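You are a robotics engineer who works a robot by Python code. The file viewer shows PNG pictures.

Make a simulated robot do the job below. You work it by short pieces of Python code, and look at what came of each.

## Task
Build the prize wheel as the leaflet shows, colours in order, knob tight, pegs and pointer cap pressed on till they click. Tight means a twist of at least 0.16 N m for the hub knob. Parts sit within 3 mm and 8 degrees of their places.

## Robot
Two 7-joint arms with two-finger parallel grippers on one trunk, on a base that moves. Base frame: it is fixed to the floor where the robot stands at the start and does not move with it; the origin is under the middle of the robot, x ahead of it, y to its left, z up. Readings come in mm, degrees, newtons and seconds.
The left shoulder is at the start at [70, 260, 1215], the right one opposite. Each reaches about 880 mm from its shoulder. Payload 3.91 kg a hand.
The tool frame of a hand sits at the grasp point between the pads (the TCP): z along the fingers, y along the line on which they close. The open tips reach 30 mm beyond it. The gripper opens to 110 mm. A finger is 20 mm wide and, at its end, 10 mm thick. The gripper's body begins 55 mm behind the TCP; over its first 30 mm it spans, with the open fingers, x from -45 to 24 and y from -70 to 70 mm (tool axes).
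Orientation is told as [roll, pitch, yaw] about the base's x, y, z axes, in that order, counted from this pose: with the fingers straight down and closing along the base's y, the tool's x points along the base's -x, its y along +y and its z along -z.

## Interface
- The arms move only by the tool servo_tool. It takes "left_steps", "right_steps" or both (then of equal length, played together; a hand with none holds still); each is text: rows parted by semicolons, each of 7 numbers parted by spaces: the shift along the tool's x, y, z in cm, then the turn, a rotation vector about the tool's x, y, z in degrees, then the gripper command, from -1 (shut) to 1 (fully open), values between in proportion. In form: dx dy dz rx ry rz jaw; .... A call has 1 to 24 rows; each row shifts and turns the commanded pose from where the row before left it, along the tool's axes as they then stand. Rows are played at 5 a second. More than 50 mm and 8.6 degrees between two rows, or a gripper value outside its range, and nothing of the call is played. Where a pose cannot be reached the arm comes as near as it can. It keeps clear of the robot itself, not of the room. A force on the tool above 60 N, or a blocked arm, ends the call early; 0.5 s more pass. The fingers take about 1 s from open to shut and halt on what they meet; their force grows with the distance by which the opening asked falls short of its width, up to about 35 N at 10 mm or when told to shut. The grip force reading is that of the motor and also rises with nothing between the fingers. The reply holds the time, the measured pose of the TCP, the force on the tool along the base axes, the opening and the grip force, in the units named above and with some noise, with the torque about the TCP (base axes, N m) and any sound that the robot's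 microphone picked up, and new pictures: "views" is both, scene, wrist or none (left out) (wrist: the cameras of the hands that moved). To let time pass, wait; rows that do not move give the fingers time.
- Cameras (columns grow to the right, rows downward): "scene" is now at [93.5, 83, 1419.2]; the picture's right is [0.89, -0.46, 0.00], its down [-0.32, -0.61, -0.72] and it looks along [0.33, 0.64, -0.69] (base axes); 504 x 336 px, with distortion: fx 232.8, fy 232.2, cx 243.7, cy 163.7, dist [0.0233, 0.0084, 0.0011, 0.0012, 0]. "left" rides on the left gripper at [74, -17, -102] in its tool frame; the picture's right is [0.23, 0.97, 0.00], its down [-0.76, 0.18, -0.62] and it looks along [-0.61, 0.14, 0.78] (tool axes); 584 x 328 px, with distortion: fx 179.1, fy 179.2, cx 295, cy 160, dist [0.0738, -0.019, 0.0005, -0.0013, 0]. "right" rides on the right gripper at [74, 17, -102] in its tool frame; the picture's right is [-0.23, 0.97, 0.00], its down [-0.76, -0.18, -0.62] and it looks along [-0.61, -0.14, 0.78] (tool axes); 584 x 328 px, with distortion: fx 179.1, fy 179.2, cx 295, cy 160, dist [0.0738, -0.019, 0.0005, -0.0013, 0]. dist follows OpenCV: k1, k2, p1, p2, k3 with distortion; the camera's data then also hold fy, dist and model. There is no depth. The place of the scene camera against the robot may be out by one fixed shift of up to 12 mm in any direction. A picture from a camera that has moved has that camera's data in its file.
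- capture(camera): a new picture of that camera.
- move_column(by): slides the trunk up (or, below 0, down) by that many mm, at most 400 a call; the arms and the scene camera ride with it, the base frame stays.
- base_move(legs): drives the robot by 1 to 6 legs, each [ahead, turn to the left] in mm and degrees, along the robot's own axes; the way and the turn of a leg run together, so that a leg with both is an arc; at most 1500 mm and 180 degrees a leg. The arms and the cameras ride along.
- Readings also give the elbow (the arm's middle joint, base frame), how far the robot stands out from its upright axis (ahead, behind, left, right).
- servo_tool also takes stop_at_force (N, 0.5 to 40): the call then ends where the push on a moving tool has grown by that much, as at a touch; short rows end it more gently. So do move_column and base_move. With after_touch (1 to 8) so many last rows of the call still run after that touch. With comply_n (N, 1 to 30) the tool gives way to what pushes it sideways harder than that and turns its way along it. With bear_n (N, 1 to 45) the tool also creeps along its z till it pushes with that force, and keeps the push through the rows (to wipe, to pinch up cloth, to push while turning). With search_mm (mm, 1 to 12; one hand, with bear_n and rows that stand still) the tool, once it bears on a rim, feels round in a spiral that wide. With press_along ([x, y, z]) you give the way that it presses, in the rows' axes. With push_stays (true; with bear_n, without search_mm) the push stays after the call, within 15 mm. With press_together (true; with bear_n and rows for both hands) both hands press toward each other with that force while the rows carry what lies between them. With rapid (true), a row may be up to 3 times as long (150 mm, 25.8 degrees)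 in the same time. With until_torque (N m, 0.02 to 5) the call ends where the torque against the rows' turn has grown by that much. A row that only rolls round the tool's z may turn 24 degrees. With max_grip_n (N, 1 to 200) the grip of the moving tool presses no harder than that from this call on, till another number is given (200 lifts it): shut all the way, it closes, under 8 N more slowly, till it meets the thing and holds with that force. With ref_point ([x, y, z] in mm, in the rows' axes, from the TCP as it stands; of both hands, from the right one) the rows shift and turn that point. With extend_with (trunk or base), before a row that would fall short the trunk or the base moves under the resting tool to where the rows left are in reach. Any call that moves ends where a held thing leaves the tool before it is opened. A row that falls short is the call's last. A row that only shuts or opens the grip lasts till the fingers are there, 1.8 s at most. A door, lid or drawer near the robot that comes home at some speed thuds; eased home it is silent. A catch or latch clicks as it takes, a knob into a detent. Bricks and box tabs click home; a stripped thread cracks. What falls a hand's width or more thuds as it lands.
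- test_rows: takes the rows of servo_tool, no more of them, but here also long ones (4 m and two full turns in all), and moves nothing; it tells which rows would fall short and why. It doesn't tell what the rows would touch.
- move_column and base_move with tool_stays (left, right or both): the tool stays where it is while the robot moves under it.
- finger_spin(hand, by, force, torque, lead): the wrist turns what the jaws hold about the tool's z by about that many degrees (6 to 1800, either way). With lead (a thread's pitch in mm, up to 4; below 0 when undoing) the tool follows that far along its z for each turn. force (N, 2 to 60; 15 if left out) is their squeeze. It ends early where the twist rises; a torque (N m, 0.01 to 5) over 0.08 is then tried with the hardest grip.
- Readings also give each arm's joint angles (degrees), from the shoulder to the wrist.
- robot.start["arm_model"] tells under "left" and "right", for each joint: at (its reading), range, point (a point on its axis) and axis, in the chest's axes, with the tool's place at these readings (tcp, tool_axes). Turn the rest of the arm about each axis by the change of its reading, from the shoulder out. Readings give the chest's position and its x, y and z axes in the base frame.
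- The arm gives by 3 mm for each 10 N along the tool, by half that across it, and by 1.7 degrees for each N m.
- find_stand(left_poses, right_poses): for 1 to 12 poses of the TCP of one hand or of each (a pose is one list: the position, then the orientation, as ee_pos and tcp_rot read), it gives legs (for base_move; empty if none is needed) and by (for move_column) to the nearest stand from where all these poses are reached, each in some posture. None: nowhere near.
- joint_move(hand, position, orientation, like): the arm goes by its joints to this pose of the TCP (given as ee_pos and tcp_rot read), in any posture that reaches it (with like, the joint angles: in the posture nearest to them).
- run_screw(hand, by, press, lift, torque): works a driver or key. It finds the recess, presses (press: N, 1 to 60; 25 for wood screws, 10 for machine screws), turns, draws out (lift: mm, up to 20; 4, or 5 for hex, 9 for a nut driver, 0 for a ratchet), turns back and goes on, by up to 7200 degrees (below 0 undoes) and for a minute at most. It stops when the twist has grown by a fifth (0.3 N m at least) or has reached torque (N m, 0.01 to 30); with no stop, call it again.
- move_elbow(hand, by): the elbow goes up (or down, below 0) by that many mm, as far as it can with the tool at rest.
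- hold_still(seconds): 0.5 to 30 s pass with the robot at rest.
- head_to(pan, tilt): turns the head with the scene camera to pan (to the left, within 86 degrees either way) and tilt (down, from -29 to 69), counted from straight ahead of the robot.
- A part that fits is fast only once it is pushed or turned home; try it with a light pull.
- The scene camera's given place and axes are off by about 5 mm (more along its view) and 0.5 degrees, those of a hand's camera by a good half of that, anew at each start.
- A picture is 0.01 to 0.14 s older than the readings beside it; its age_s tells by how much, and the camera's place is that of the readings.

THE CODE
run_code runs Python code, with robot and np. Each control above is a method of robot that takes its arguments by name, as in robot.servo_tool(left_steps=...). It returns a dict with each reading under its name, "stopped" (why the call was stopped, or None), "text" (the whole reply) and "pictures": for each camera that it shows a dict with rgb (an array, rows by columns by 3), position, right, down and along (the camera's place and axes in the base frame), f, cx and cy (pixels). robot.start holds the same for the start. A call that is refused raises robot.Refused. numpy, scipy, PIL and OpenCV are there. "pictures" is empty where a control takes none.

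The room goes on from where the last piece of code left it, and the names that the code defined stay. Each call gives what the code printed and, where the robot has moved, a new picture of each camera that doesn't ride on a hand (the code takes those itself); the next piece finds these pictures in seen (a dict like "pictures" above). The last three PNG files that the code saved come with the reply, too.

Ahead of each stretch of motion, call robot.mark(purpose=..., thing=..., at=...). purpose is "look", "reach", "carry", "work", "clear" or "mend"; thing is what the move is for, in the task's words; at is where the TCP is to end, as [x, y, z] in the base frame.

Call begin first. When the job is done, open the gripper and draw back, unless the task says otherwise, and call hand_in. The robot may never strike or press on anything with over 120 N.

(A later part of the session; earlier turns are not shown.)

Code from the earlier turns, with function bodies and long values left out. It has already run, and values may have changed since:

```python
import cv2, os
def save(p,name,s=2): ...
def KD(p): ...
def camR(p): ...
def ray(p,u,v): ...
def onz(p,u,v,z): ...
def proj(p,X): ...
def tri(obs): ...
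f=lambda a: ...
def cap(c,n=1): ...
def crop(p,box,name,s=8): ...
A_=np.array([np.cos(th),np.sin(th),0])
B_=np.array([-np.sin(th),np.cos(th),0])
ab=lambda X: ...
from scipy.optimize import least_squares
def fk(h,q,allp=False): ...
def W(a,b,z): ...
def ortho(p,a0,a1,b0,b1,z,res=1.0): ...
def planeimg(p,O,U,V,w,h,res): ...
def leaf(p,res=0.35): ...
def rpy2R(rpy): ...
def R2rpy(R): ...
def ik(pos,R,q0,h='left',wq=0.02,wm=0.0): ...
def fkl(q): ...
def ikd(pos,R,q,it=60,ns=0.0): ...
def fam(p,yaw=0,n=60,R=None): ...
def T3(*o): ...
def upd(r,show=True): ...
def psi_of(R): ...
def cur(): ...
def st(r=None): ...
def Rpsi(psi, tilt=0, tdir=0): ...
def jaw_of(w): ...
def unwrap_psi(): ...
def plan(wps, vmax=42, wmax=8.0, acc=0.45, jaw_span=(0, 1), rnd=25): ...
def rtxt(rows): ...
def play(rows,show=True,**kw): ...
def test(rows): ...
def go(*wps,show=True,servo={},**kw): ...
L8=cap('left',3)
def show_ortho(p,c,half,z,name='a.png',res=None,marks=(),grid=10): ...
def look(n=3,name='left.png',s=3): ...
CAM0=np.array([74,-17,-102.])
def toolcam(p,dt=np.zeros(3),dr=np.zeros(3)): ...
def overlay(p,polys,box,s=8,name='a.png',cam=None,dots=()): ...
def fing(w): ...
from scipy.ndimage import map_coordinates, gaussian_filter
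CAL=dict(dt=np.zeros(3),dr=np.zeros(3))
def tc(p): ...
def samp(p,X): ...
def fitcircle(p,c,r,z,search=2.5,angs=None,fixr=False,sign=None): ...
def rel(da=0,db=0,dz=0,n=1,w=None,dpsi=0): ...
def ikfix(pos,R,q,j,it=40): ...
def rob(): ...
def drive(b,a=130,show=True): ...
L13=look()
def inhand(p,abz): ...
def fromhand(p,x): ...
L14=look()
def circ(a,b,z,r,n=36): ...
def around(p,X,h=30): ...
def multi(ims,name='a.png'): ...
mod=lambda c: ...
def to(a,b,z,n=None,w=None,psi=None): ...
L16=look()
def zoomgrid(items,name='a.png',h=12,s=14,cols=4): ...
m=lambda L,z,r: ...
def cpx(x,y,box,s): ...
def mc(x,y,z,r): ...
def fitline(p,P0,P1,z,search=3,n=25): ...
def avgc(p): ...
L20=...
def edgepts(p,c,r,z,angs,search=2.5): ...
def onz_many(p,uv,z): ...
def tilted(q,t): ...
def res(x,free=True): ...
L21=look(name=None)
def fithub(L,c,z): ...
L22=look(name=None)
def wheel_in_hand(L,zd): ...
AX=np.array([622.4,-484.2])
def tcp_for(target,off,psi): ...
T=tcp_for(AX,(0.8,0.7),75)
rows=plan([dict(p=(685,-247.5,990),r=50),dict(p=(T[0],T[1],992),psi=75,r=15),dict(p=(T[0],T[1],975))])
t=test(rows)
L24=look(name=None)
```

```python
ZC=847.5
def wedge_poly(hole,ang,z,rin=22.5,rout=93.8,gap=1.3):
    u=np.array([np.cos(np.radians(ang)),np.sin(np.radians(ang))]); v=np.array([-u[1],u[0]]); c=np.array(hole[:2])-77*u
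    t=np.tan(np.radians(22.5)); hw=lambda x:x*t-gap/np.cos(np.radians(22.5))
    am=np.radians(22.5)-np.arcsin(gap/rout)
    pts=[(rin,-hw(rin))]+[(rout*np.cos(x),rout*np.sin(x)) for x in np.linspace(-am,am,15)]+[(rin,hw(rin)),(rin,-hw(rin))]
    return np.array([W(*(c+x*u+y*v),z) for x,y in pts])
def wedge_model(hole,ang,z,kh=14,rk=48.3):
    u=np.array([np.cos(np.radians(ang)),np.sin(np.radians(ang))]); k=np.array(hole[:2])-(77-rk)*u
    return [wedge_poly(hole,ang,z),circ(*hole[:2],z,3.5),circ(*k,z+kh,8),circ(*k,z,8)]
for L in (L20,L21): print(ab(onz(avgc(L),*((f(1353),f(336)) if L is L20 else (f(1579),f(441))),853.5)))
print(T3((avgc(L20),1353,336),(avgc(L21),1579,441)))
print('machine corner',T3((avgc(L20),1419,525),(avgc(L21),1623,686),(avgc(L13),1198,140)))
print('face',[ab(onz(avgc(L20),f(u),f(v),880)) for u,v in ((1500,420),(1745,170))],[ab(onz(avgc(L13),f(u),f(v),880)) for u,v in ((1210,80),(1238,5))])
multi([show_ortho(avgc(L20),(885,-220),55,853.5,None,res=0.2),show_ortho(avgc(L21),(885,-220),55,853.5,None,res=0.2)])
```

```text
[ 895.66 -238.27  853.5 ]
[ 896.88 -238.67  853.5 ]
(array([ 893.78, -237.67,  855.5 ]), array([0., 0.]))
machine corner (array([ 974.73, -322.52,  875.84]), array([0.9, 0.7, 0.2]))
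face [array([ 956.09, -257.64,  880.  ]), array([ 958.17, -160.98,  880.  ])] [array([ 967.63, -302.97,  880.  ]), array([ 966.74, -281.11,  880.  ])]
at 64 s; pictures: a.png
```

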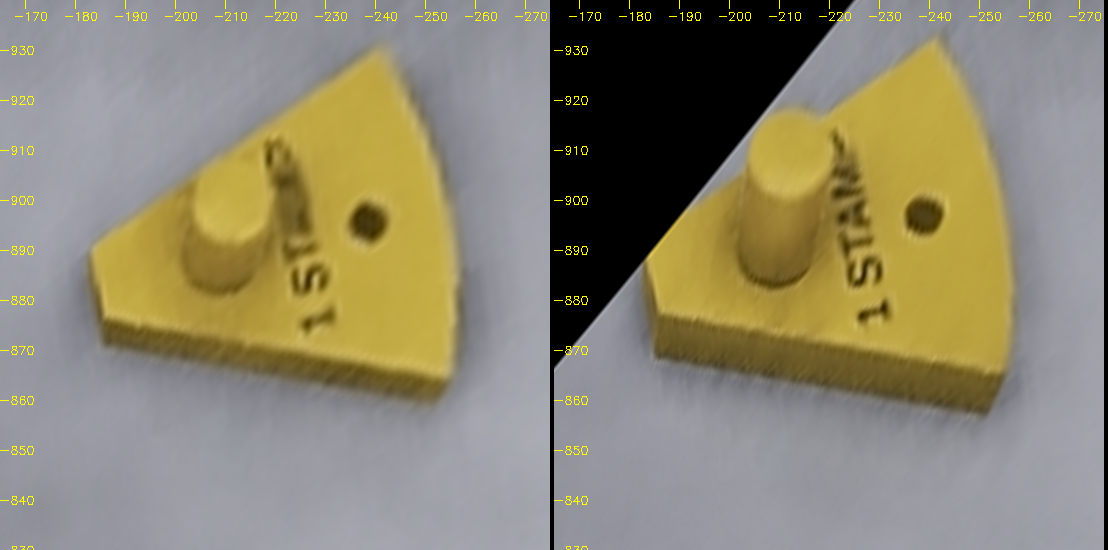

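```python
from scipy.spatial import ConvexHull
def hullmask(cam,X,m=None):
    m=np.zeros((328,584),'u1') if m is None else m
    uv=proj(cam,X); cv2.fillConvexPoly(m,np.round(uv[ConvexHull(uv).vertices]).astype('i4'),1); return m
def box(x0,x1,y0,y1,z0,z1): return np.array([[x,y,z] for x in(x0,x1) for y in(y0,y1) for z in(z0,z1)],float)
def handmask(L,dil=2):
    m=np.zeros((328,584),'u1'); cam=toolcam(L); w=L['w']/2
    cv2.fillPoly(m,[np.array([(156,166),(431,211),(465,258),(510,328),(18,328),(100,235),(112,212)],'i4')],1)
    for s in(-1,1):
        hullmask(cam,box(-10,10,s*w,s*(w+10),0,30.5),m); hullmask(cam,box(-10,11,s*w,s*(w+17),-50,14),m); hullmask(cam,box(-10,13,s*w,s*(w+18),-55,-10),m)
    return cv2.dilate(m,np.ones((2*dil+1,2*dil+1),'u1'))
def W2(P2,z): P2=np.atleast_2d(P2); return P2[:,:1]*A_+P2[:,1:2]*B_+np.array([0,0,z])
def uvec(a): return np.array([np.cos(np.radians(a)),np.sin(np.radians(a))])
def ring(c,z,r,n=24): t=np.linspace(0,2*np.pi,n,endpoint=False); return W2(np.array(c[:2])+r*np.c_[np.cos(t),np.sin(t)],z)
def cyl(c,z0,z1,r,n=24): return np.vstack([ring(c,z0,r,n),ring(c,z1,r,n)])
def efit(cam,model,x0,mask,searches=(4,2.5,1.5,1.2),prior=None,step=1.5):
    # model(x) -> list of (kind, points[, weight]); kind: 'hull', 'loop' or 'line'
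    x=np.array(x0,float); im=gaussian_filter(cam['rgb'].astype(float),(0.5,0.5,0)); from scipy.ndimage import spline_filter
    sp=[spline_filter(im[...,k],3) for k in range(3)]
    for sr in searches:
        parts=model(x); I0=[];I1=[];TT=[];WW=[];off=0
        for part in parts:
            kind,X=part[:2]; uv=proj(cam,X)
            idx=ConvexHull(uv).vertices if kind=='hull' else np.arange(len(X))
            prs=list(zip(idx,np.roll(idx,-1))); prs=prs[:-1] if kind=='line' else prs
            for i,j in prs:
                l=np.linalg.norm(uv[i]-uv[j]); k=max(1,int(round(l/step)))
                for t in (np.arange(k)+.5)/k: I0.append(off+i);I1.append(off+j);TT.append(t);WW.append((part[2] if len(part)>2 else 1)*min(1,l/k/step)**.5)
            off+=len(X)
        I0,I1,TT,WW=map(np.array,(I0,I1,TT,WW))
        def pts(x,t):
            X=np.vstack([p_[1] for p_ in model(x)]); return proj(cam,X[I0]*(1-t[:,None])+X[I1]*t[:,None])
        u=pts(x,TT); tg=pts(x,TT+0.05)-u; tg/=np.linalg.norm(tg,axis=1)[:,None]+1e-12; nn=np.c_[-tg[:,1],tg[:,0]]
        ok=(u[:,0]>3)&(u[:,0]<580)&(u[:,1]>3)&(u[:,1]<324); ui=np.clip(np.round(u).astype(int),0,[583,327]); ok&=mask[ui[:,1],ui[:,0]]==0
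        I0,I1,TT,WW,u,nn=I0[ok],I1[ok],TT[ok],WW[ok],u[ok],nn[ok]
        rr=np.arange(-sr-.2,sr+.21,0.1); Q=u[:,None]+rr[None,:,None]*nn[:,None]
        Iv=np.stack([map_coordinates(s_,[Q[...,1],Q[...,0]],order=3,prefilter=False,mode='nearest') for s_ in sp],-1)
        g=np.linalg.norm(np.gradient(Iv,axis=1),axis=2)*10; k=(g*np.exp(-0.5*(rr/(1.3*sr))**2)).argmax(1); gm=g[np.arange(len(k)),k]
        wt=WW*np.clip(gm/25,0,1)*((k>1)&(k<len(rr)-2)); e=u+rr[k][:,None]*nn
        def fn(x_):
            r_=((pts(x_,TT)-e)*nn).sum(1)*wt
            return r_ if prior is None else np.r_[r_,(x_-np.array(x0))*np.array(prior)]
        s=least_squares(fn,x,loss='cauchy',f_scale=0.4); x=s.x
    return x,float(np.median(np.abs(s.fun[:len(wt)][wt>0.3]))),int((wt>0.3).sum())
WG=dict(rin=22.5,rout=93.8,gap=1.3,th=7.0,rk=47.4,rh=3.5)
def wedge2d(hole,ang):
    rin,rout,gap=WG['rin'],WG['rout'],WG['gap']; u=uvec(ang); v=np.array([-u[1],u[0]]); c=np.array(hole[:2])-77*u
    hw=rin*np.tan(np.radians(22.5))-gap/np.cos(np.radians(22.5)); am=np.radians(22.5)-np.arcsin(gap/rout)
    P_=np.array([(rin,-hw)]+[(rout*np.cos(t),rout*np.sin(t)) for t in np.linspace(-am,am,13)]+[(rin,hw)])
    return c+P_[:,:1]*u+P_[:,1:]*v
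def knob_of(hole,ang): return np.array(hole[:2])-(77-WG['rk'])*uvec(ang)
def wedge_parts(x):
    P_=wedge2d(x[:2],x[2]); z=x[3]
    return [('hull',np.vstack([W2(P_,z),W2(P_,z-WG['th']),ring(knob_of(x,x[2]),z+12,7.5)])),('loop',ring(x[:2],z,WG['rh']),1.5)]
def draw(cam,parts,name=None,s=6,pad=14,bx=None):
    polys=[]
    for part in parts:
        kind,X=part[:2]
        if kind=='hull': X=X[ConvexHull(proj(cam,X)).vertices]
        if kind!='line': X=np.vstack([X,X[:1]])
        polys.append(np.vstack([np.linspace(X[i],X[i+1],4) for i in range(len(X)-1)]))
    if bx is None:
        uv=proj(cam,np.vstack(polys)); bx=tuple(int(v) for v in np.r_[np.maximum(uv.min(0)-pad,0),np.minimum(uv.max(0)+pad,[584,328])])
    return overlay(cam,polys,bx,s,name)
def geomfit(L,x0):
    def mod_(y):
        WG.update(rin=y[3],rout=y[4],gap=y[5],th=y[6],rh=y[7]); return wedge_parts(np.r_[y[:3],x0[3]])
    keep=dict(WG); r=efit(avgc(L),mod_,np.r_[x0[:3],22.5,93.8,1.3,7,3.5],handmask(L),prior=[0,0,0,.05,.05,.05,.1,.05]); WG.update(keep); return r
print(geomfit(L20,(893.8,-237.7,-77.4,855.5)));print(geomfit(L21,(893.8,-237.7,-77.4,855.5)))
print(geomfit(L8,(870,871.5,-82,854)));print(geomfit(L14,(769,-532,172,855.5)));print(geomfit(L16,(769,-531,172,855.5)))
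print(geomfit(L8,(834,804,83,854)))
```

```text
code48:49: RuntimeWarning: invalid value encountered in arcsin
  hw=rin*np.tan(np.radians(22.5))-gap/np.cos(np.radians(22.5)); am=np.radians(22.5)-np.arcsin(gap/rout)
(array([ 893.63, -237.97,  -77.72,   23.61,   92.82,    2.03,    6.89,    3.62]), 0.09377020072785805, 156)
(array([ 893.76, -237.92,  -77.55,   22.38,   92.87,    2.97,    7.59,    3.74]), 0.09819531501103852, 185)
(array([869.66, 871.8 , -80.94,  22.23,  93.02,   1.94,   6.71,   3.56]), 0.08645869948713354, 113)
(array([ 769.25, -531.8 ,  173.27,   22.12,   93.15,    2.31,    5.87,    3.66]), 0.04911249359189254, 122)
(array([ 768.86, -530.78,  173.34,   22.11,   93.03,    2.39,    6.14,    3.63]), 0.08735421262149604, 129)
(array([833.87, 803.58,  87.49,  21.86,  91.58,   2.01,   3.11,   3.24]), 0.06360841577832305, 98)
at 64 s; pictures: none, as the robot has not moved
```

```python
WG.update(rin=22.2,rout=93.0,gap=2.1,th=6.7,rh=3.6)
robot.mark(purpose="clear",thing="wheel",at=list(W(621,-484,970)))
play(rel(0,0,-1,1,w=50),show=False)
K=knob_of((893.7,-237.9),-77.6); print(K)
robot.mark(purpose="reach",thing="yellow wedge",at=list(W(K[0],K[1],889)))
rows=plan([dict(p=(621,-484,972),r=25),dict(p=(820,-250,975),psi=-60,w=28,r=60),dict(p=(K[0],K[1],915),psi=-77.6)],wmax=8.4); t=test(rows)
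def fitwedge(L,x0,freez=False,cam=None,sr=(5,3,1.5,1.2)):
    cam=cam or avgc(L)
    x,e,n=efit(cam,wedge_parts,x0,handmask(L),searches=sr,prior=[0,0,0,0.05 if freez else 100]); return x,e,n
if 'every row is in reach' in t['text']:
    play(rows); L25=look(name=None)
    x,e,n=fitwedge(L25,(893.7,-237.9,-77.6,855.5),True); print(x,e,n,knob_of(x,x[2])); draw(avgc(L25),wedge_parts(x),'a.png',5,40)
```

```text
[ 887.34 -208.99]
21 every row is in reach
t 69.8 abz [ 888.4  -207.96  914.8 ] psi -77.7 rp [0.4, 0.1] F [0.2, 0.0, 0.3] M [0.03, 0.0, -0.01] w 28.7 gf 0.0
   q [82.9, 90.2, -124.9, 72.5, -49.2, 12.0, -91.4] elb [ 773.73  -55.18 1321.6 ] base [ 132.92   31.97 1343.1 ] hd -89.6 stopped: None
    ["left joints allow a turn about the tool's z of: [80.0, -260.0]", 'stops so far: 1']
pic 17 cam-in-tool [  73.79  -17.12 -102.59]
[ 893.73 -236.1   -77.75  859.78] 0.11490413654943876 169 [ 887.45 -207.18]
at 70 s; pictures: scene, a.png
```

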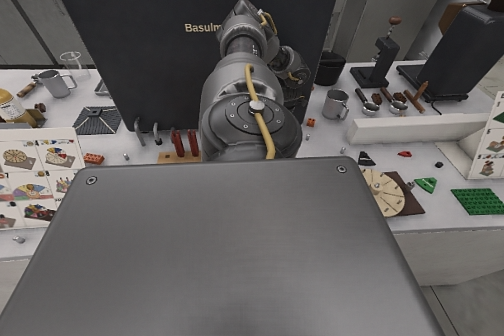

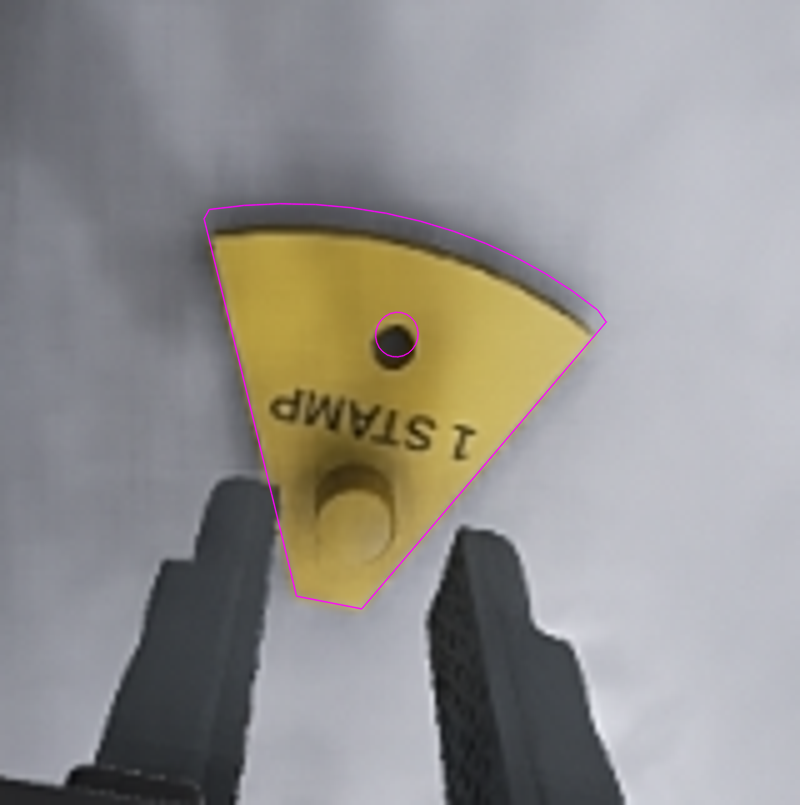

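```python
x,e,n=fitwedge(L25,(893,-233.5,-77.6,855.5),True); print(x,e,n,knob_of(x,x[2])); draw(avgc(L25),wedge_parts(x),'a.png',4,20)
for L in (L20,L21): print(fitwedge(L,(893.7,-237.9,-77.6,855.5),True))
print(fitwedge(L8,(870,871.5,-82,854),True),fitwedge(L14,(769,-532,172,855.5),True),fitwedge(L16,(769,-531,172,855.5),True))
print(geomfit(L25,np.r_[x[:3],855.5]))
```

```text
[ 891.6  -230.79  -77.56  851.73] 0.10128745251322968 161 [ 885.22 -201.89]
(array([ 893.59, -237.91,  -77.69,  855.48]), 0.08860613174824233, 155)
(array([ 893.61, -237.84,  -77.64,  855.41]), 0.09997173208181082, 188)
(array([869.86, 872.1 , -80.97, 855.12]), 0.09328447755853198, 114) (array([ 770.67, -532.84,  173.21,  853.72]), 0.09061132339355388, 121) (array([ 770.43, -531.98,  173.3 ,  853.62]), 0.09653802394190496, 129)
(array([ 892.49, -232.84,  -77.73,   22.53,   92.15,    2.27,    3.28,    3.76]), 0.09860934136951544, 170)
at 70 s; pictures: a.png
```

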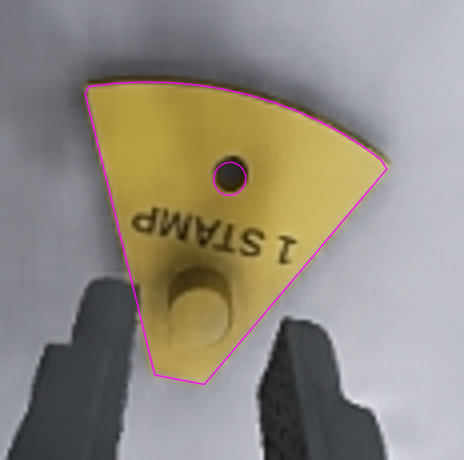

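```python
CAL['dt']=np.array([2.6,-0.5,-3.3]); CAL['dr']=np.zeros(3)
def avgc(p):
    q=tc(p); q['position']=(q['position']+p['position']+p['tR']@CAL['dt'])/2
    U,_,Vt=np.linalg.svd(camR(q)+camR(p)); q['right'],q['down'],q['along']=(U@Vt).T; return q
def tcp_avg(L): return avgc(L)['position']-L['tR']@(CAM0+CAL['dt'])
def handmask(L,dil=2):
    m=np.zeros((328,584),'u1'); cam=toolcam(L); w=L['w']/2
    cv2.fillPoly(m,[np.array([(156,166),(431,211),(465,258),(510,328),(18,328),(100,235),(112,212)],'i4')],1)
    for s in(-1,1):
        hullmask(cam,box(-10,10,s*w,s*(w+10),0,30.5),m); hullmask(cam,box(-10,11,s*w,s*(w+17),-50,14),m); hullmask(cam,box(-10,13,s*w,s*(w+18),-55,-10),m)
    return cv2.dilate(m,np.ones((2*dil+1,2*dil+1),'u1'))
def wedge_parts(x):
    return [('loop',W2(wedge2d(x[:2],x[2]),x[3])),('loop',ring(x[:2],x[3],WG['rh']),2.0)]
def fitwedge(L,x0,freez=False,cam=None,sr=(4,2,1.2,1.0)):
    cam=cam or avgc(L); m=handmask(L); k=knob_of(x0,x0[2]); hullmask(cam,cyl(k,x0[3],x0[3]+12,9.5),m)
    return efit(cam,wedge_parts,x0,m,searches=sr,prior=[0,0,0,0.05 if freez else 100])
for L in (L20,L21,L25):
    x,e,n=fitwedge(L,(893.2,-235.4,-77.6,858.5),True); print(x,round(e,2),n,knob_of(x,x[2]))
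draw(avgc(L25),wedge_parts(x),'a.png',4,20)
def geomfit(L,x0):
    def mod_(y):
        WG.update(rin=y[3],rout=y[4],gap=y[5],rh=y[6]); return wedge_parts(np.r_[y[:3],x0[3]])
    keep=dict(WG); r=efit(avgc(L),mod_,np.r_[x0[:3],22.2,93,2.1,3.6],handmask(L),searches=(2,1.2,1),prior=[0,0,0,.05,.05,.05,.05]); WG.update(keep); return r
print(geomfit(L25,np.r_[x[:3],858.3]),ab(tcp_avg(L25)))
```

```text
[ 892.09 -234.85  -77.59  859.99] 0.1 148 [ 885.73 -205.95]
[ 891.59 -234.62  -77.52  859.86] 0.1 187 [ 885.19 -205.72]
[ 893.31 -234.85  -77.88  857.61] 0.1 170 [ 887.1  -205.91]
(array([ 893.45, -235.14,  -77.9 ,   22.34,   92.8 ,    2.18,    3.77]), 0.09159142206261209, 170) [ 888.44 -207.85  915.1 ]
at 70 s; pictures: a.png
```

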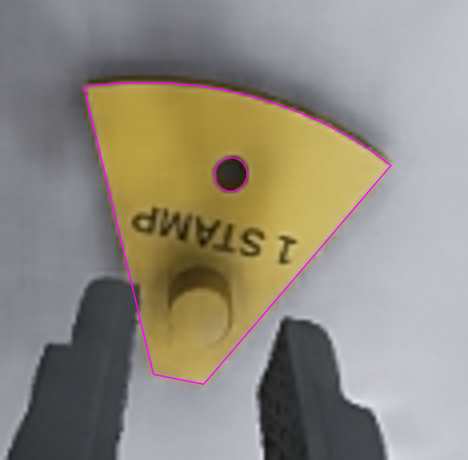

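```python
WG.update(rout=92.9,rh=3.7,rin=22.3,gap=2.15)
def grip(): return [np.r_[0,0,0,0,0,0,-1.]]
K=knob_of(x,x[2])
play(plan([dict(p=(K[0],K[1],890),psi=-77.9)])+grip())
L26=look(name=None)
def wedge_in_hand(L,z0=32,x0=(29.6,0),dang=0,show=None):
    cam=tc(L); h=fromhand(L,(x0[0],x0[1],z0)); ps=psi_of(L['tR'])
    x,e,n=fitwedge(L,np.r_[h[:2],ps+dang,h[2]],True,cam)
    ih=inhand(L,(x[0],x[1],x[3])); da=(x[2]-ps+180)%360-180
    print('in hand: hole',ih,'dang %.2f'%da,'e %.2f n %d'%(e,n))
    if show: draw(cam,wedge_parts(x),show,4,20)
    return ih,da
IH=wedge_in_hand(L26,show='a.png')
```

```text
t 71.2 abz [ 886.46 -204.92  890.4 ] psi -77.6 rp [0.0, -0.3] F [0.2, -0.2, 0.4] M [0.0, -0.02, 0.02] w 14.1 gf 34.9
   q [78.2, 87.4, -127.7, 71.5, -42.1, 13.3, -87.7] elb [ 774.42  -70.05 1318.2 ] base [ 133.15   31.98 1343.  ] hd -89.6 stopped: None
    ["left joints allow a turn about the tool's z of: [80.0, -260.0]", 'stops so far: 1']
pic 18 cam-in-tool [  74.19  -16.57 -102.19]
in hand: hole [30.71 -0.22 32.01] dang 0.17 e 0.10 n 143
at 71 s; pictures: scene, a.png
```

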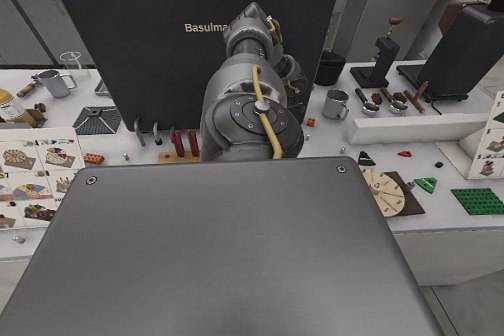

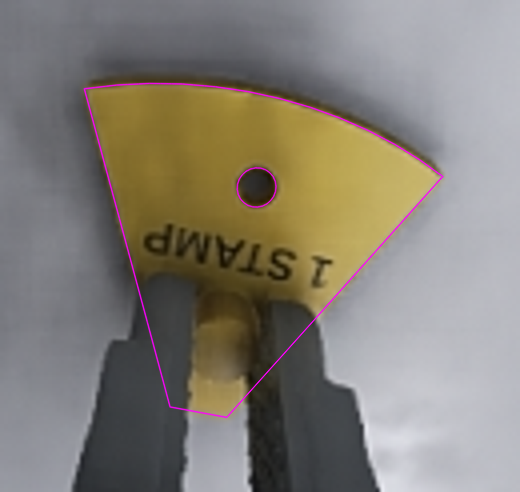

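```python
WC=np.array([622.1,-481.6]); PH=92.9; ZD=883.3
SECT=dict(yellow=-45,blue=-90,white=-135,red=-180,black=-225,pink=-270,green=-315,purple=0)
def pin_of(name,wc=None,ph=None):
    wc=WC if wc is None else wc; ph=PH if ph is None else ph
    return np.array(wc)+77*uvec(ph+SECT[name]),ph+SECT[name]
def place_pose(name,IH,wc=None,ph=None):
    pin,ang=pin_of(name,wc,ph); psi=ang-IH[1]; return tcp_for(pin,IH[0],psi),psi
PLACED=[]
def wheel_parts(x,placed=None):
    placed=PLACED if placed is None else placed
    c,ph,z=x[:2],x[2],x[3]; parts=[]
    for nme,o in SECT.items():
        a=ph+o; pin=c+77*uvec(a)
        if nme in placed:
            parts.append(('hull',cyl(pin,z+7,z+14.5,3.0,16),1.0))
        else:
            parts.append(('hull',cyl(pin,z,z+14.5,3.0,16),1.0))
            parts.append(('line',W2(np.array([c+94*uvec(a+t) for t in np.linspace(-20,20,11)]),z),0.7))
    return parts
def heldmask(L,IH,m):
    cam=tc(L); h=fromhand(L,IH[0]); P_=wedge2d(h,psi_of(L['tR'])+IH[1]); m2=hullmask(cam,np.vstack([W2(P_,h[2]),W2(P_,h[2]-7)]))
    return m|cv2.dilate(m2,np.ones((5,5),'u1'))
def fitwheel(L,IH=None,show='a.png',cam=None,x0=None,extra=[],freez=True,sr=(4,2.5,1.5,1.2)):
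    cam=cam or tc(L); m=handmask(L); x0=np.r_[WC,PH,ZD] if x0 is None else x0
    if IH is not None: m=heldmask(L,IH,m)
    hullmask(cam,cyl(x0[:2],x0[3],x0[3]+25,19),m); hullmask(cam,cyl(x0[:2],x0[3]+25,x0[3]+41,5),m)
    for nme in PLACED: hullmask(cam,cyl(x0[:2]+47.4*uvec(x0[2]+SECT[nme]),x0[3]+7,x0[3]+19,8.5),m)
    x,e,n=efit(cam,wheel_parts,x0,m,searches=sr,prior=[0,0,0,0.3 if freez else 100])
    print('wheel',x,'e %.2f n %d'%(e,n))
    if show: draw(cam,wheel_parts(x)+extra,show,4,bx=(160,0,440,200))
    return x
T,psi=place_pose('yellow',IH); print(T,psi)
robot.mark(purpose="carry",thing="yellow wedge",at=list(W(T[0],T[1],922)))
rows=plan([dict(p=(880,-208,945),r=30),dict(p=(820,-265,975),psi=-45,r=60),dict(p=(T[0],T[1],975),psi=psi,r=20),dict(p=(T[0],T[1],946))],wmax=8.4); t=test(rows)
def held_parts(L,IH):
    h=fromhand(L,IH[0]); return wedge_parts(np.r_[h[:2],psi_of(L['tR'])+IH[1],h[2]])
if 'every row is in reach' in t['text']:
    play(rows); L27=look(name=None); IH=wedge_in_hand(L27); xw=fitwheel(L27,IH,extra=held_parts(L27,IH))
```

```text
[ 653.23 -447.34] 47.729682199277335
18 every row is in reach
t 75.4 abz [ 652.35 -448.64  944.5 ] psi 47.3 rp [0.2, 0.1] F [0.5, -0.1, 0.1] M [-0.03, 0.02, 0.04] w 14.1 gf 34.9
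   q [78.4, 60.7, -101.0, 82.8, -68.4, -3.2, 69.1] elb [ 711.56 -242.87 1298.5 ] base [ 135.35   32.76 1347.7 ] hd -89.6 stopped: None
    ["left joints allow a turn about the tool's z of: [250.0, -100.0]", 'stops so far: 1']
pic 19 cam-in-tool [  75.03  -16.66 -103.13]
in hand: hole [32.41 -0.41 30.12] dang -0.38 e 0.11 n 148
wheel [ 621.94 -481.16   92.75  885.07] e 0.12 n 294
at 75 s; pictures: scene, a.png
```

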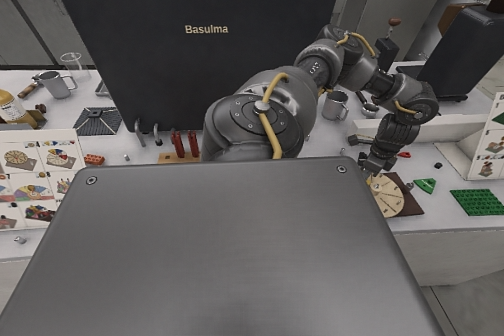

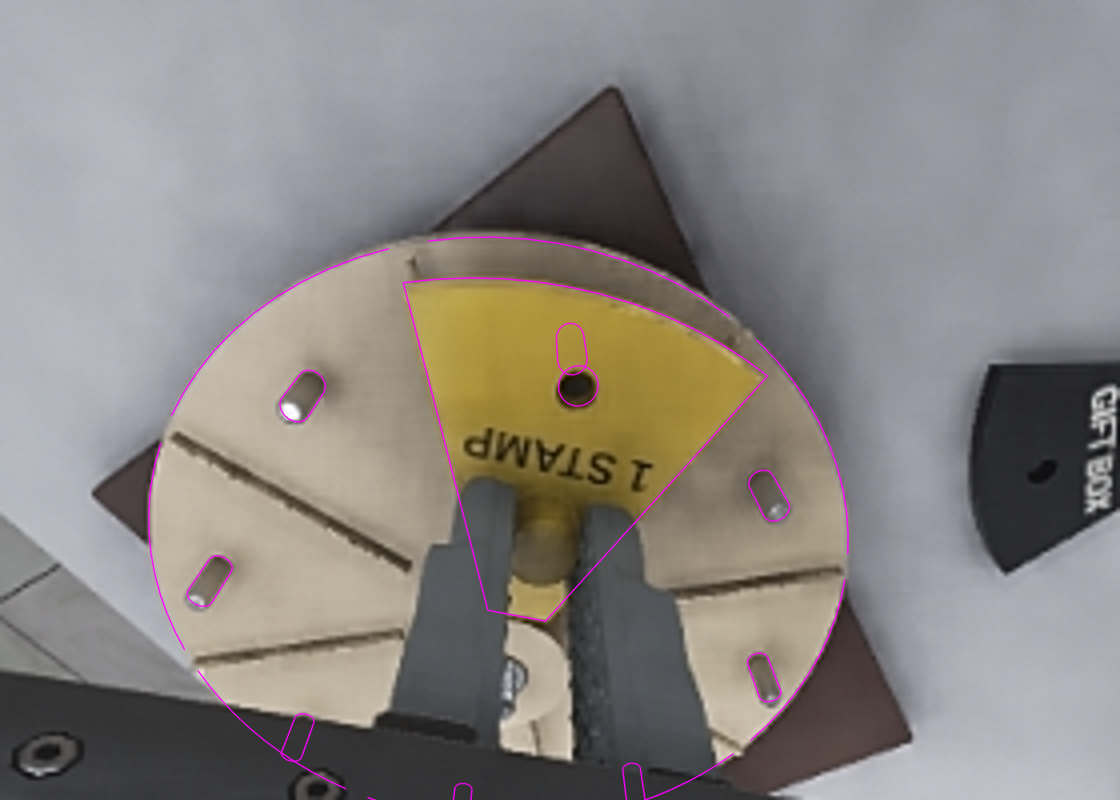

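```python
def hole_in_hand(L,z0,x0=(30.5,0)):
    cam=tc(L); h=fromhand(L,(x0[0],x0[1],z0))
    x,e,n=efit(cam,lambda x:[('loop',ring(x[:2],h[2],x[2]))],np.r_[h[:2],3.7],np.zeros((328,584),'u1'),searches=(2.5,1.5,1),prior=[0,0,0.3])
    return inhand(L,(x[0],x[1],h[2])),x[2]
print(hole_in_hand(L26,32),hole_in_hand(L27,32))
_wp=wheel_parts
def wheel_parts(x): return [p_ for p_ in _wp(x) if p_[0]=='hull']
fitwheel(L27,IH,show=None); fitwheel(L27,IH,show=None,freez=False)
wheel_parts=_wp
fitwheel(L27,IH,show=None,freez=False)
multi([overlay(L,[],(250,55,365,165),6,None) for L in (L26,L27)])
```

```text
(array([30.79, -0.17, 32.  ]), np.float64(3.804626003156479)) (array([30.83, -0.26, 32.  ]), np.float64(3.739014443970783))
wheel [ 621.89 -481.21   92.71  885.31] e 0.10 n 107
wheel [ 621.6  -481.33   93.02  883.3 ] e 0.20 n 106
wheel [ 622.02 -481.07   92.83  883.3 ] e 0.28 n 307
at 75 s; pictures: a.png
```

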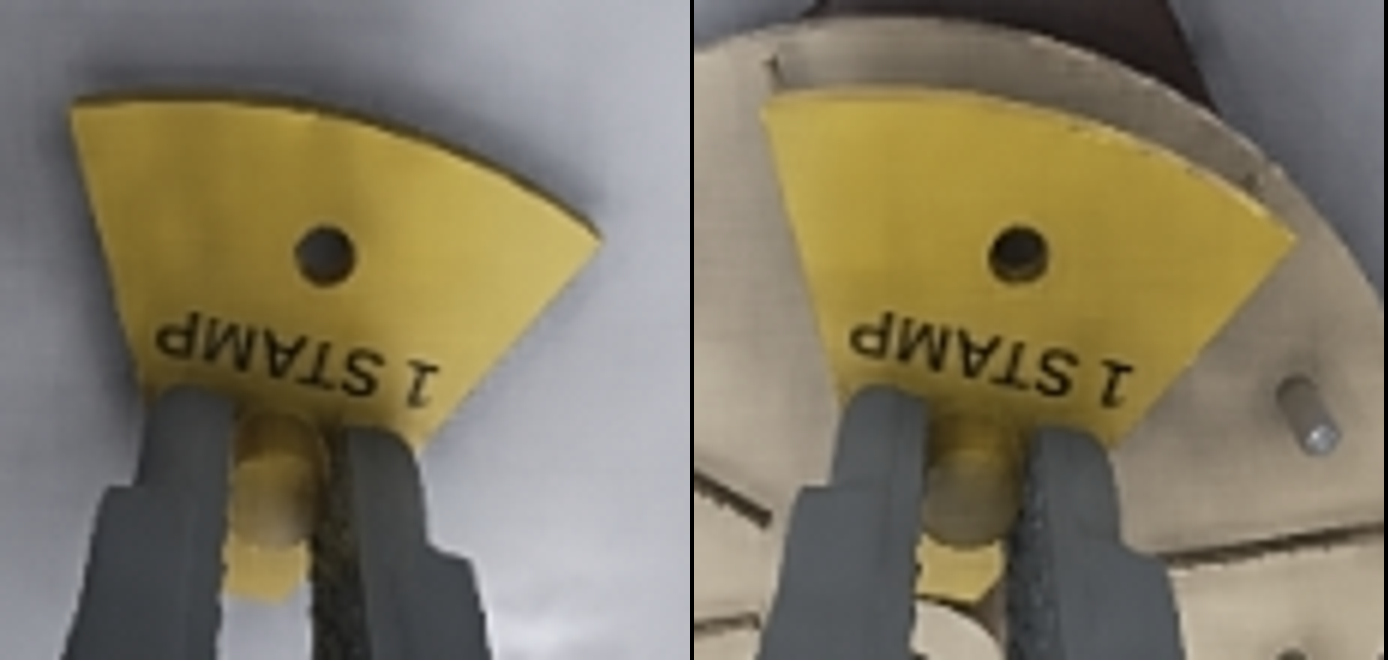

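```python
IH=(np.array([30.8,-0.2,32.0]),0.17); xw=np.array([621.9,-481.2,92.75,885.2])
def corr(name,IH,xw):
    T,psi=place_pose(name,IH,xw[:2],xw[2]); p,R=cur(); d=T-ab(p)[:2]; dp=(psi-psi_of(R)+180)%360-180
    print('corr',d,'dpsi %.2f'%dp,'seat z %.1f'%(xw[3]+IH[0][2]+6.7)); return d,dp,xw[3]+IH[0][2]+6.7
d,dp,zs=corr('yellow',IH,xw)
r=play(rel(d[0],d[1],-2,1,dpsi=dp)+rel(0,0,-22,6),stop_at_force=4)
L28=look(name=None); xw2=fitwheel(L28,IH,x0=xw,extra=held_parts(L28,IH)); corr('yellow',IH,xw2)
```

```text
corr [0.69 1.56] dpsi 0.28 seat z 923.9
t 77.5 abz [ 654.89 -448.47  924.  ] psi 48.0 rp [0.0, 0.1] F [0.0, 1.4, 0.8] M [0.01, 0.05, -0.02] w 14.1 gf 35.2
   q [75.7, 59.7, -101.1, 80.4, -65.8, -3.3, 68.1] elb [ 705.32 -243.4  1291.6 ] base [ 135.21   32.8  1347.7 ] hd -89.6 stopped: stopped in row 7 (left hand): the force on the tool changed by as much as was asked; the commanded pose now lies on the row's line, as far along as the tool got
    ["left joints allow a turn about the tool's z of: [250.0, -110.0]", 'stops so far: 1', "stopped in row 7 (left hand): the force on the tool changed by as much as was asked; the commanded pose now lies on the row's line, as far along as the tool got"]
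pic 20 cam-in-tool [  74.32  -17.78 -103.17]
wheel [ 622.87 -481.92   91.89  885.27] e 0.07 n 259
corr [-0.37  0.2 ] dpsi -1.28 seat z 924.0
at 77 s; pictures: scene, a.png
```

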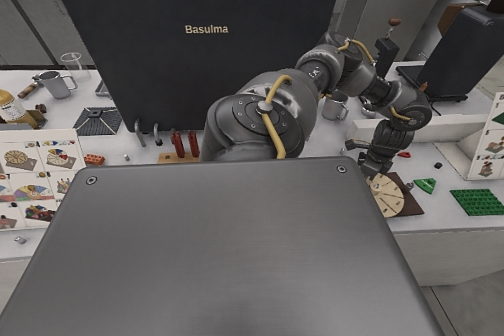

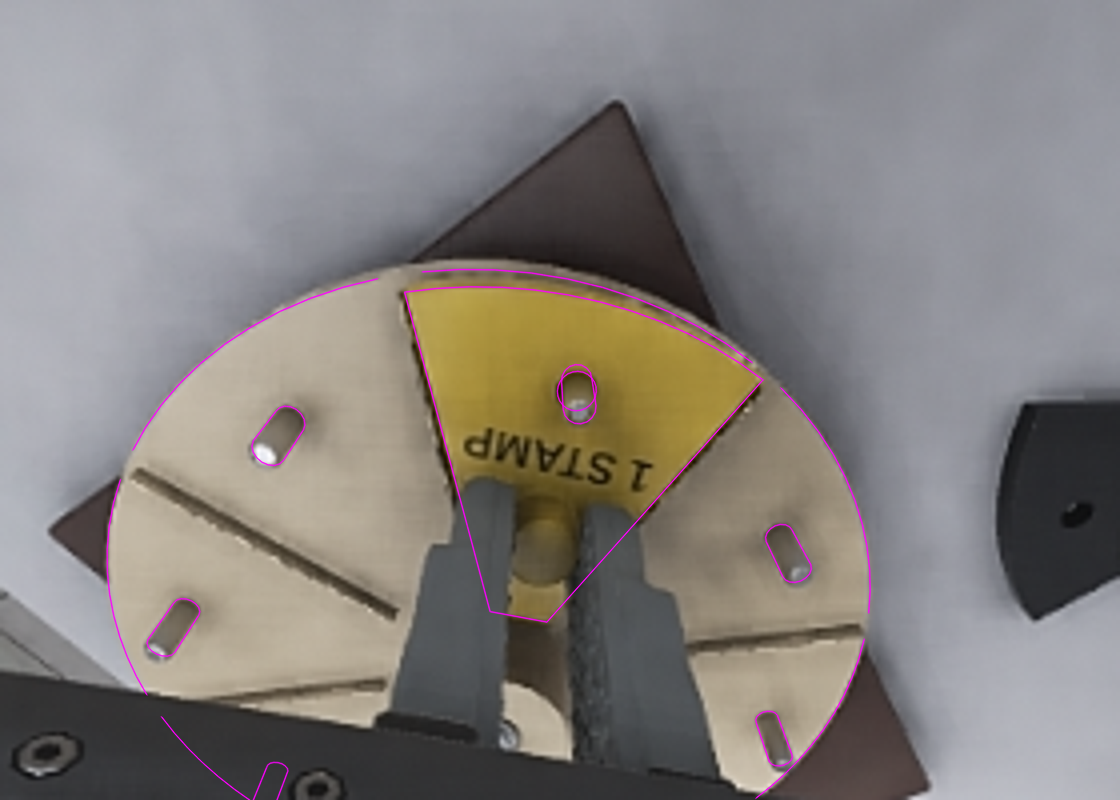

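```python
PLACED.append('yellow'); WC=np.array([622.4,-481.6]); PH=91.9; ZD=885.0
def release(w=27,dz=-0.7): play(rel(0,0,dz,1,w=w),show=False)
def travel_rows(psi,db=300,z=1055,w=28,a=843):
    c=ab(cur()[0]); a0,b0,h=rob()
    return plan([dict(p=(c[0],c[1],c[2]+50),r=25),dict(p=(a+(a0-134),b0-70-db,z),psi=psi,w=w)],wmax=8.4)
def safe_play(rows,**kw):
    t=robot.test_rows(left_steps=rtxt(rows[:24]))
    if 'every row is in reach' not in t['text']: print('NOT PLAYED',t['text']); raise SystemExit
    return play(rows,**kw)
robot.mark(purpose="clear",thing="yellow wedge",at=list(W(655,-448,975)))
release()
robot.mark(purpose="reach",thing="blue wedge",at=list(W(868,902,889)))
rows=travel_rows(-81); print(len(rows)); safe_play(rows)
L29=look(name='left.png',s=2)
upd(robot.base_move(legs=[[rob()[1]-1222,0]])); print(rob())
L30=look(name=None)
x,e,n=fitwedge(L30,(872.3,873,-81,857.5),sr=(6,3,1.5,1)); print(x,e,n); draw(avgc(L30),wedge_parts(x),'a.png',4,70)
```

```text
18
t 82.1 abz [ 843.24 -335.8  1054.7 ] psi -80.9 rp [0.2, 0.1] F [1.0, -0.5, -0.3] M [-0.01, -0.01, -0.02] w 27.1 gf 0.2
   q [98.2, 82.0, -106.0, 72.0, -82.8, 3.6, -91.3] elb [ 766.33 -116.39 1352.8 ] base [ 135.13   31.72 1346.1 ] hd -89.6 stopped: None
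    ["left joints allow a turn about the tool's z of: [80.0, -260.0]", 'stops so far: 1']
pic 21 cam-in-tool [  73.83  -17.29 -103.63]
t 88.2 abz [ 840.75  790.43 1056.  ] psi -82.8 rp [0.0, 0.1] F [0.6, -0.2, -0.3] M [-0.04, 0.02, 0.02] w 27.1 gf 0.0
   q [98.2, 82.0, -106.0, 72.0, -82.7, 3.6, -91.2] elb [ 769.62 1012.62 1347.5 ] base [ 144.3  1182.07 1346.3 ] hd -91.4 stopped: None
    ['stops so far: 1']
(np.float64(144.3002509339335), np.float64(1182.0720949165511), np.float64(-91.49693932677971))
pic 22 cam-in-tool [  74.65  -17.32 -102.77]
[875.34 871.48 -79.65 857.5 ] 0.1490371669171805 52
at 88 s; pictures: scene, left.png, a.png
```

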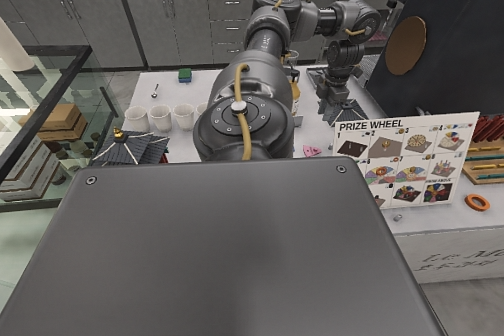

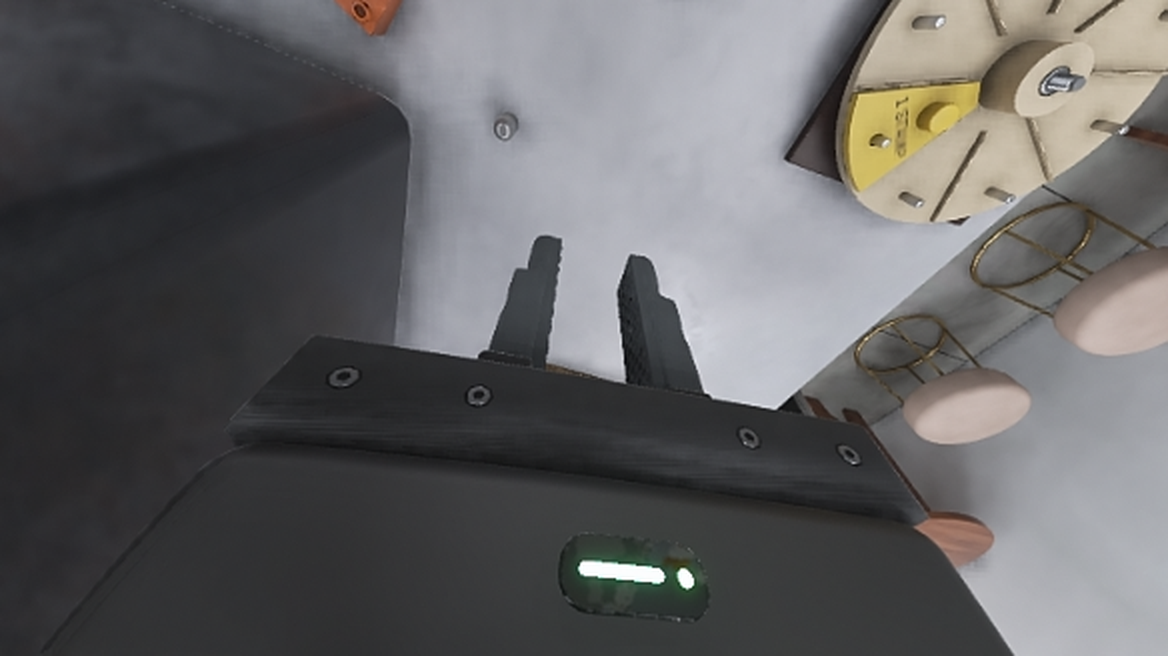

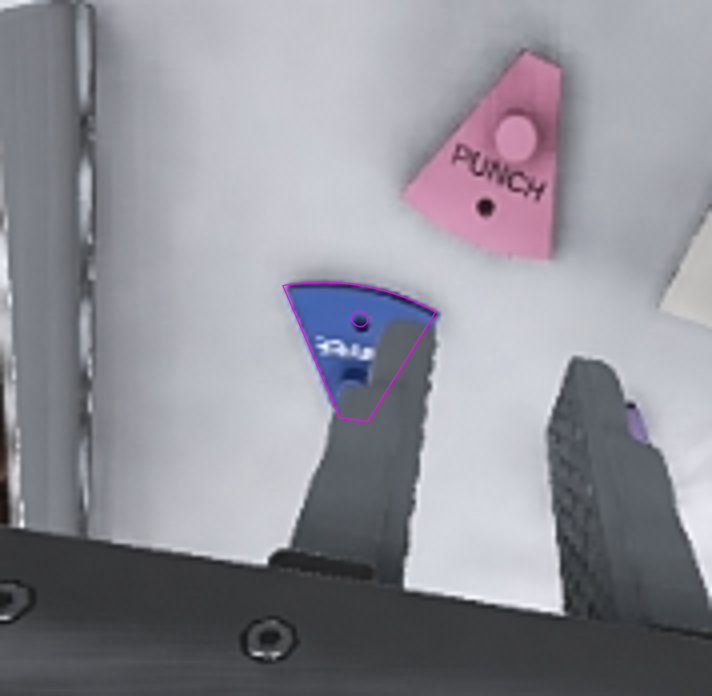

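```python
def approach_wedge(x0,delta=0,via=None,z=915,w=28,show='a.png'):
    K=knob_of(x0,x0[2]); wps=(via or [])+[dict(p=(K[0],K[1],z),psi=x0[2]+delta,w=w)]
    safe_play(plan(wps,wmax=8.4)); L=look(name=None)
    x,e,n=fitwedge(L,x0,True,sr=(5,3,1.5,1)); print('wedge',x,'e %.2f n %d'%(e,n),'knob',knob_of(x,x[2]))
    if show: draw(avgc(L),wedge_parts(x),show,4,30)
    return x,L
xb,L31=approach_wedge(np.array([874.5,873,-81,857.5]),via=[dict(p=(868,890,975),r=40)])
```

```text
t 90.2 abz [870.76 904.21 915.  ] psi -81.0 rp [0.3, 0.2] F [-0.7, 0.4, 0.2] M [0.02, 0.02, -0.01] w 27.1 gf 0.2
   q [77.6, 89.4, -119.1, 76.0, -49.0, 9.5, -89.5] elb [ 778.82 1066.36 1323.  ] base [ 144.16 1183.14 1346.  ] hd -91.4 stopped: None
    ["left joints allow a turn about the tool's z of: [80.0, -260.0]", 'stops so far: 1']
pic 23 cam-in-tool [  72.3   -16.29 -103.13]
wedge [873.28 871.8  -81.06 861.49] e 0.10 n 180 knob [868.68 901.04]
at 90 s; pictures: scene, a.png
```

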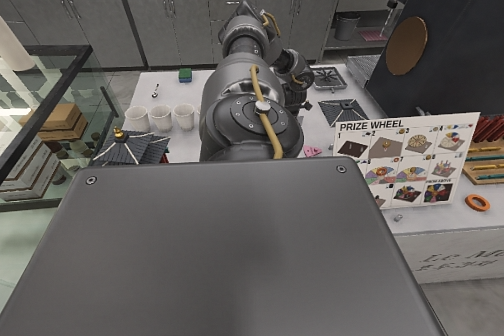

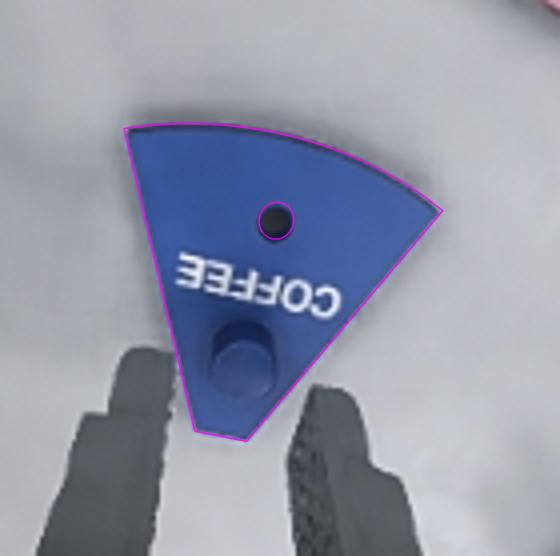

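```python
def wedge_parts2(x):
    P_=wedge2d(x[:2],x[2]); return [('line',W2(P_[[13,14,0,1]],x[3])),('loop',ring(x[:2],x[3],WG['rh']),2.0)]
def fitwedge(L,x0,freez=False,cam=None,sr=(4,2,1.2,1.0)):
    cam=cam or avgc(L); m=handmask(L); k=knob_of(x0,x0[2]); hullmask(cam,cyl(k,x0[3],x0[3]+12,9.5),m)
    x,e,n=efit(cam,wedge_parts,x0,m,searches=sr[:2],prior=[0,0,0,100]); x[3]=x0[3]
    return efit(cam,wedge_parts2,x,m,searches=(1.5,1.0),prior=[0,0,0,0.5 if freez else 100])
for L,x0 in ((L31,(873.5,872.5,-81,858)),(L25,(893.3,-234.9,-77.8,858))): print(fitwedge(L,x0,True),fitwedge(L,x0))
xb=fitwedge(L31,(873.5,872.5,-81,858))[0]
def grab_wedge(x,delta=0,z=890,show='a.png'):
    K=knob_of(x,x[2]); play(plan([dict(p=(K[0],K[1],z),psi=x[2]+delta)])+grip())
    L=look(name=None); zt=ab(tcp_avg(L))[2]-858
    u=uvec(delta)*29.6
    IH=wedge_in_hand(L,z0=zt,x0=(u[0],u[1]),dang=-delta,show=show); print(hole_in_hand(L,IH[0][2],IH[0])); return IH
IH=grab_wedge(xb)
```

```text
(array([872.9 , 872.93, -80.93, 859.65]), 0.06192498660187646, 121) (array([872.58, 873.58, -80.89, 858.  ]), 0.16915170358176243, 121)
(array([ 893.41, -235.08,  -77.83,  858.11]), 0.09745491892097151, 114) (array([ 893.39, -235.05,  -77.83,  858.  ]), 0.10016643235190886, 114)
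t 91.5 abz [868.18 900.23 888.1 ] psi -81.0 rp [-0.2, -0.2] F [0.4, 0.1, 0.0] M [0.0, 0.02, 0.0] w 14.1 gf 35.3
   q [73.4, 85.8, -121.3, 73.9, -43.3, 10.5, -86.4] elb [ 777.25 1050.21 1314.3 ] base [ 144.12 1183.   1346.  ] hd -91.4 stopped: None
    ["left joints allow a turn about the tool's z of: [80.0, -260.0]", 'stops so far: 1']
pic 24 cam-in-tool [  73.2  -16.3 -103.5]
in hand: hole [29.58 -0.59 30.16] dang 0.76 e 0.08 n 84
(array([29.56, -0.65, 30.16]), np.float64(3.8202446486751134))
at 92 s; pictures: scene, a.png
```

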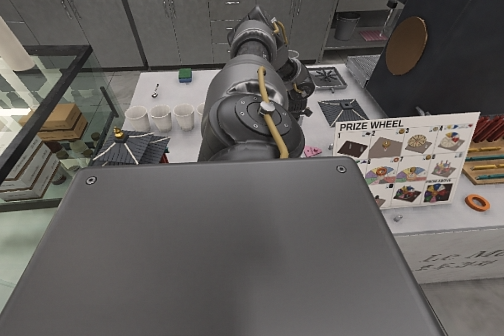

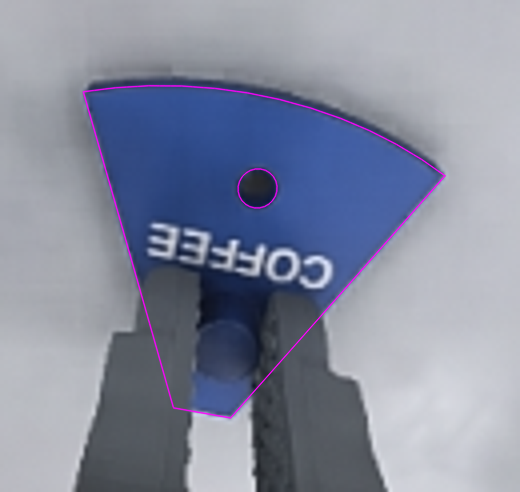

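```python
def drive(b,a=127,show=True):
    a0,b0,h=rob(); L=b0-b
    want=-90+np.degrees((a-a0)/L) if abs(L)>300 else h
    turn=2*(want-h); turn=float(np.clip(h+turn,-91,-89)-h)
    if abs(turn)<0.5 or abs(L)<300: turn=0.
    print('drive',round(L),round(turn,2),'-> a about',round(a0+L*np.radians(h+90+turn/2)))
    r=upd(robot.base_move(legs=[[float(L),turn]]),show); return r
def lift_rows(psi,db=300,z=1055,a=845,up=50):
    c=ab(cur()[0]); a0,b0,h=rob()
    return plan([dict(p=(c[0],c[1],c[2]+up),r=30),dict(p=(a,b0-70-db,z),psi=psi)],wmax=8.4)
T,psi=place_pose('blue',IH)
robot.mark(purpose="carry",thing="blue wedge",at=list(W(T[0],T[1],922)))
safe_play(lift_rows(-60))
drive(30)
L32=look(name=None)
```

```text
t 94.0 abz [ 845.09  814.1  1055.7 ] psi -59.8 rp [0.0, 0.0] F [0.5, -0.2, -0.7] M [-0.03, 0.01, 0.01] w 14.1 gf 34.7
   q [91.3, 85.6, -97.2, 75.1, -84.4, 1.5, -68.8] elb [ 777.8 1037.2 1344.7] base [ 144.16 1183.14 1346.  ] hd -91.4 stopped: None
    ["left joints allow a turn about the tool's z of: [100.0, -240.0]", 'stops so far: 1']
drive 1153 1.24 -> a about 127
t 100.0 abz [ 830.51 -299.35 1055.1 ] psi -59.1 rp [-0.1, 0.0] F [0.0, 0.1, 0.0] M [-0.01, 0.03, -0.02] w 14.1 gf 34.5
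   q [91.3, 85.6, -97.2, 75.1, -84.4, 1.6, -68.8] elb [ 754.87  -75.68 1344.  ] base [ 123.44   58.99 1346.3 ] hd -90.8 stopped: None
    ['stops so far: 1']
pic 25 cam-in-tool [  72.18  -17.7  -102.87]
at 100 s; pictures: scene
```

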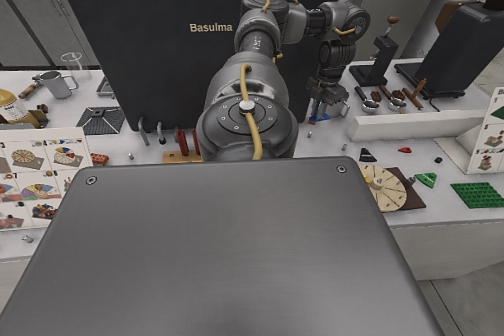

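```python
def wheel_parts(x):
    c,ph,z=x[:2],x[2],x[3]; parts=[]
    for nme,o in SECT.items():
        a=ph+o; pin=c+77*uvec(a)
        if nme in PLACED: parts.append(('hull',cyl(pin,z+7,z+14.5,3.0,16),0.8))
        else:
            parts.append(('hull',cyl(pin,z,z+14.5,3.0,16),1.0))
            # rim only where its side face is hidden from the camera
            cp=ab(CURCAM[0]['position'])[:2]
            if (cp-c)@uvec(a)<70: parts.append(('line',W2(np.array([c+94*uvec(a+t) for t in np.linspace(-20,20,11)]),z),0.7))
    return parts
CURCAM=[None]; _fw=fitwheel
def fitwheel(L,IH=None,**kw):
    CURCAM[0]=kw.get('cam') or tc(L); return _fw(L,IH,**kw)
def hover(name,IH,via=[],zc=975):
    T,psi=place_pose(name,IH); psi+=360*np.round((HOVPSI[name]-psi)/360)
    zh=ZD+IH[0][2]+6.7+21
    safe_play(plan(via+[dict(p=(T[0],T[1],zc),psi=psi,r=20),dict(p=(T[0],T[1],zh))],wmax=8.4))
    L=look(name=None); print('hole now',hole_in_hand(L,IH[0][2],IH[0]))
    xw=fitwheel(L,IH,extra=held_parts(L,IH),sr=(5,3,1.5,1.2)); corr(name,IH,xw); return xw
HOVPSI=dict(blue=0,white=-45,red=-90,black=-135,pink=-180,green=135,purple=90)
xw=hover('blue',IH)
```

```text
t 102.5 abz [ 667.54 -478.65  941.8 ] psi 1.2 rp [0.2, 0.1] F [0.5, -0.6, -0.7] M [-0.03, 0.02, -0.01] w 14.1 gf 35.1
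   q [76.4, 53.8, -97.6, 61.5, -69.7, 1.5, 10.4] elb [ 668.02 -256.04 1288.  ] base [ 123.56   58.37 1351.1 ] hd -90.8 stopped: None
    ["left joints allow a turn about the tool's z of: [200.0, -170.0]", 'stops so far: 1']
pic 26 cam-in-tool [  74.75  -17.16 -103.13]
hole now (array([29.62, -0.73, 30.16]), np.float64(3.8696098639824426))
wheel [ 622.21 -481.46   91.64  884.78] e 0.09 n 160
corr [ 2.08 -1.66] dpsi -0.32 seat z 921.6
at 103 s; pictures: scene, a.png
```

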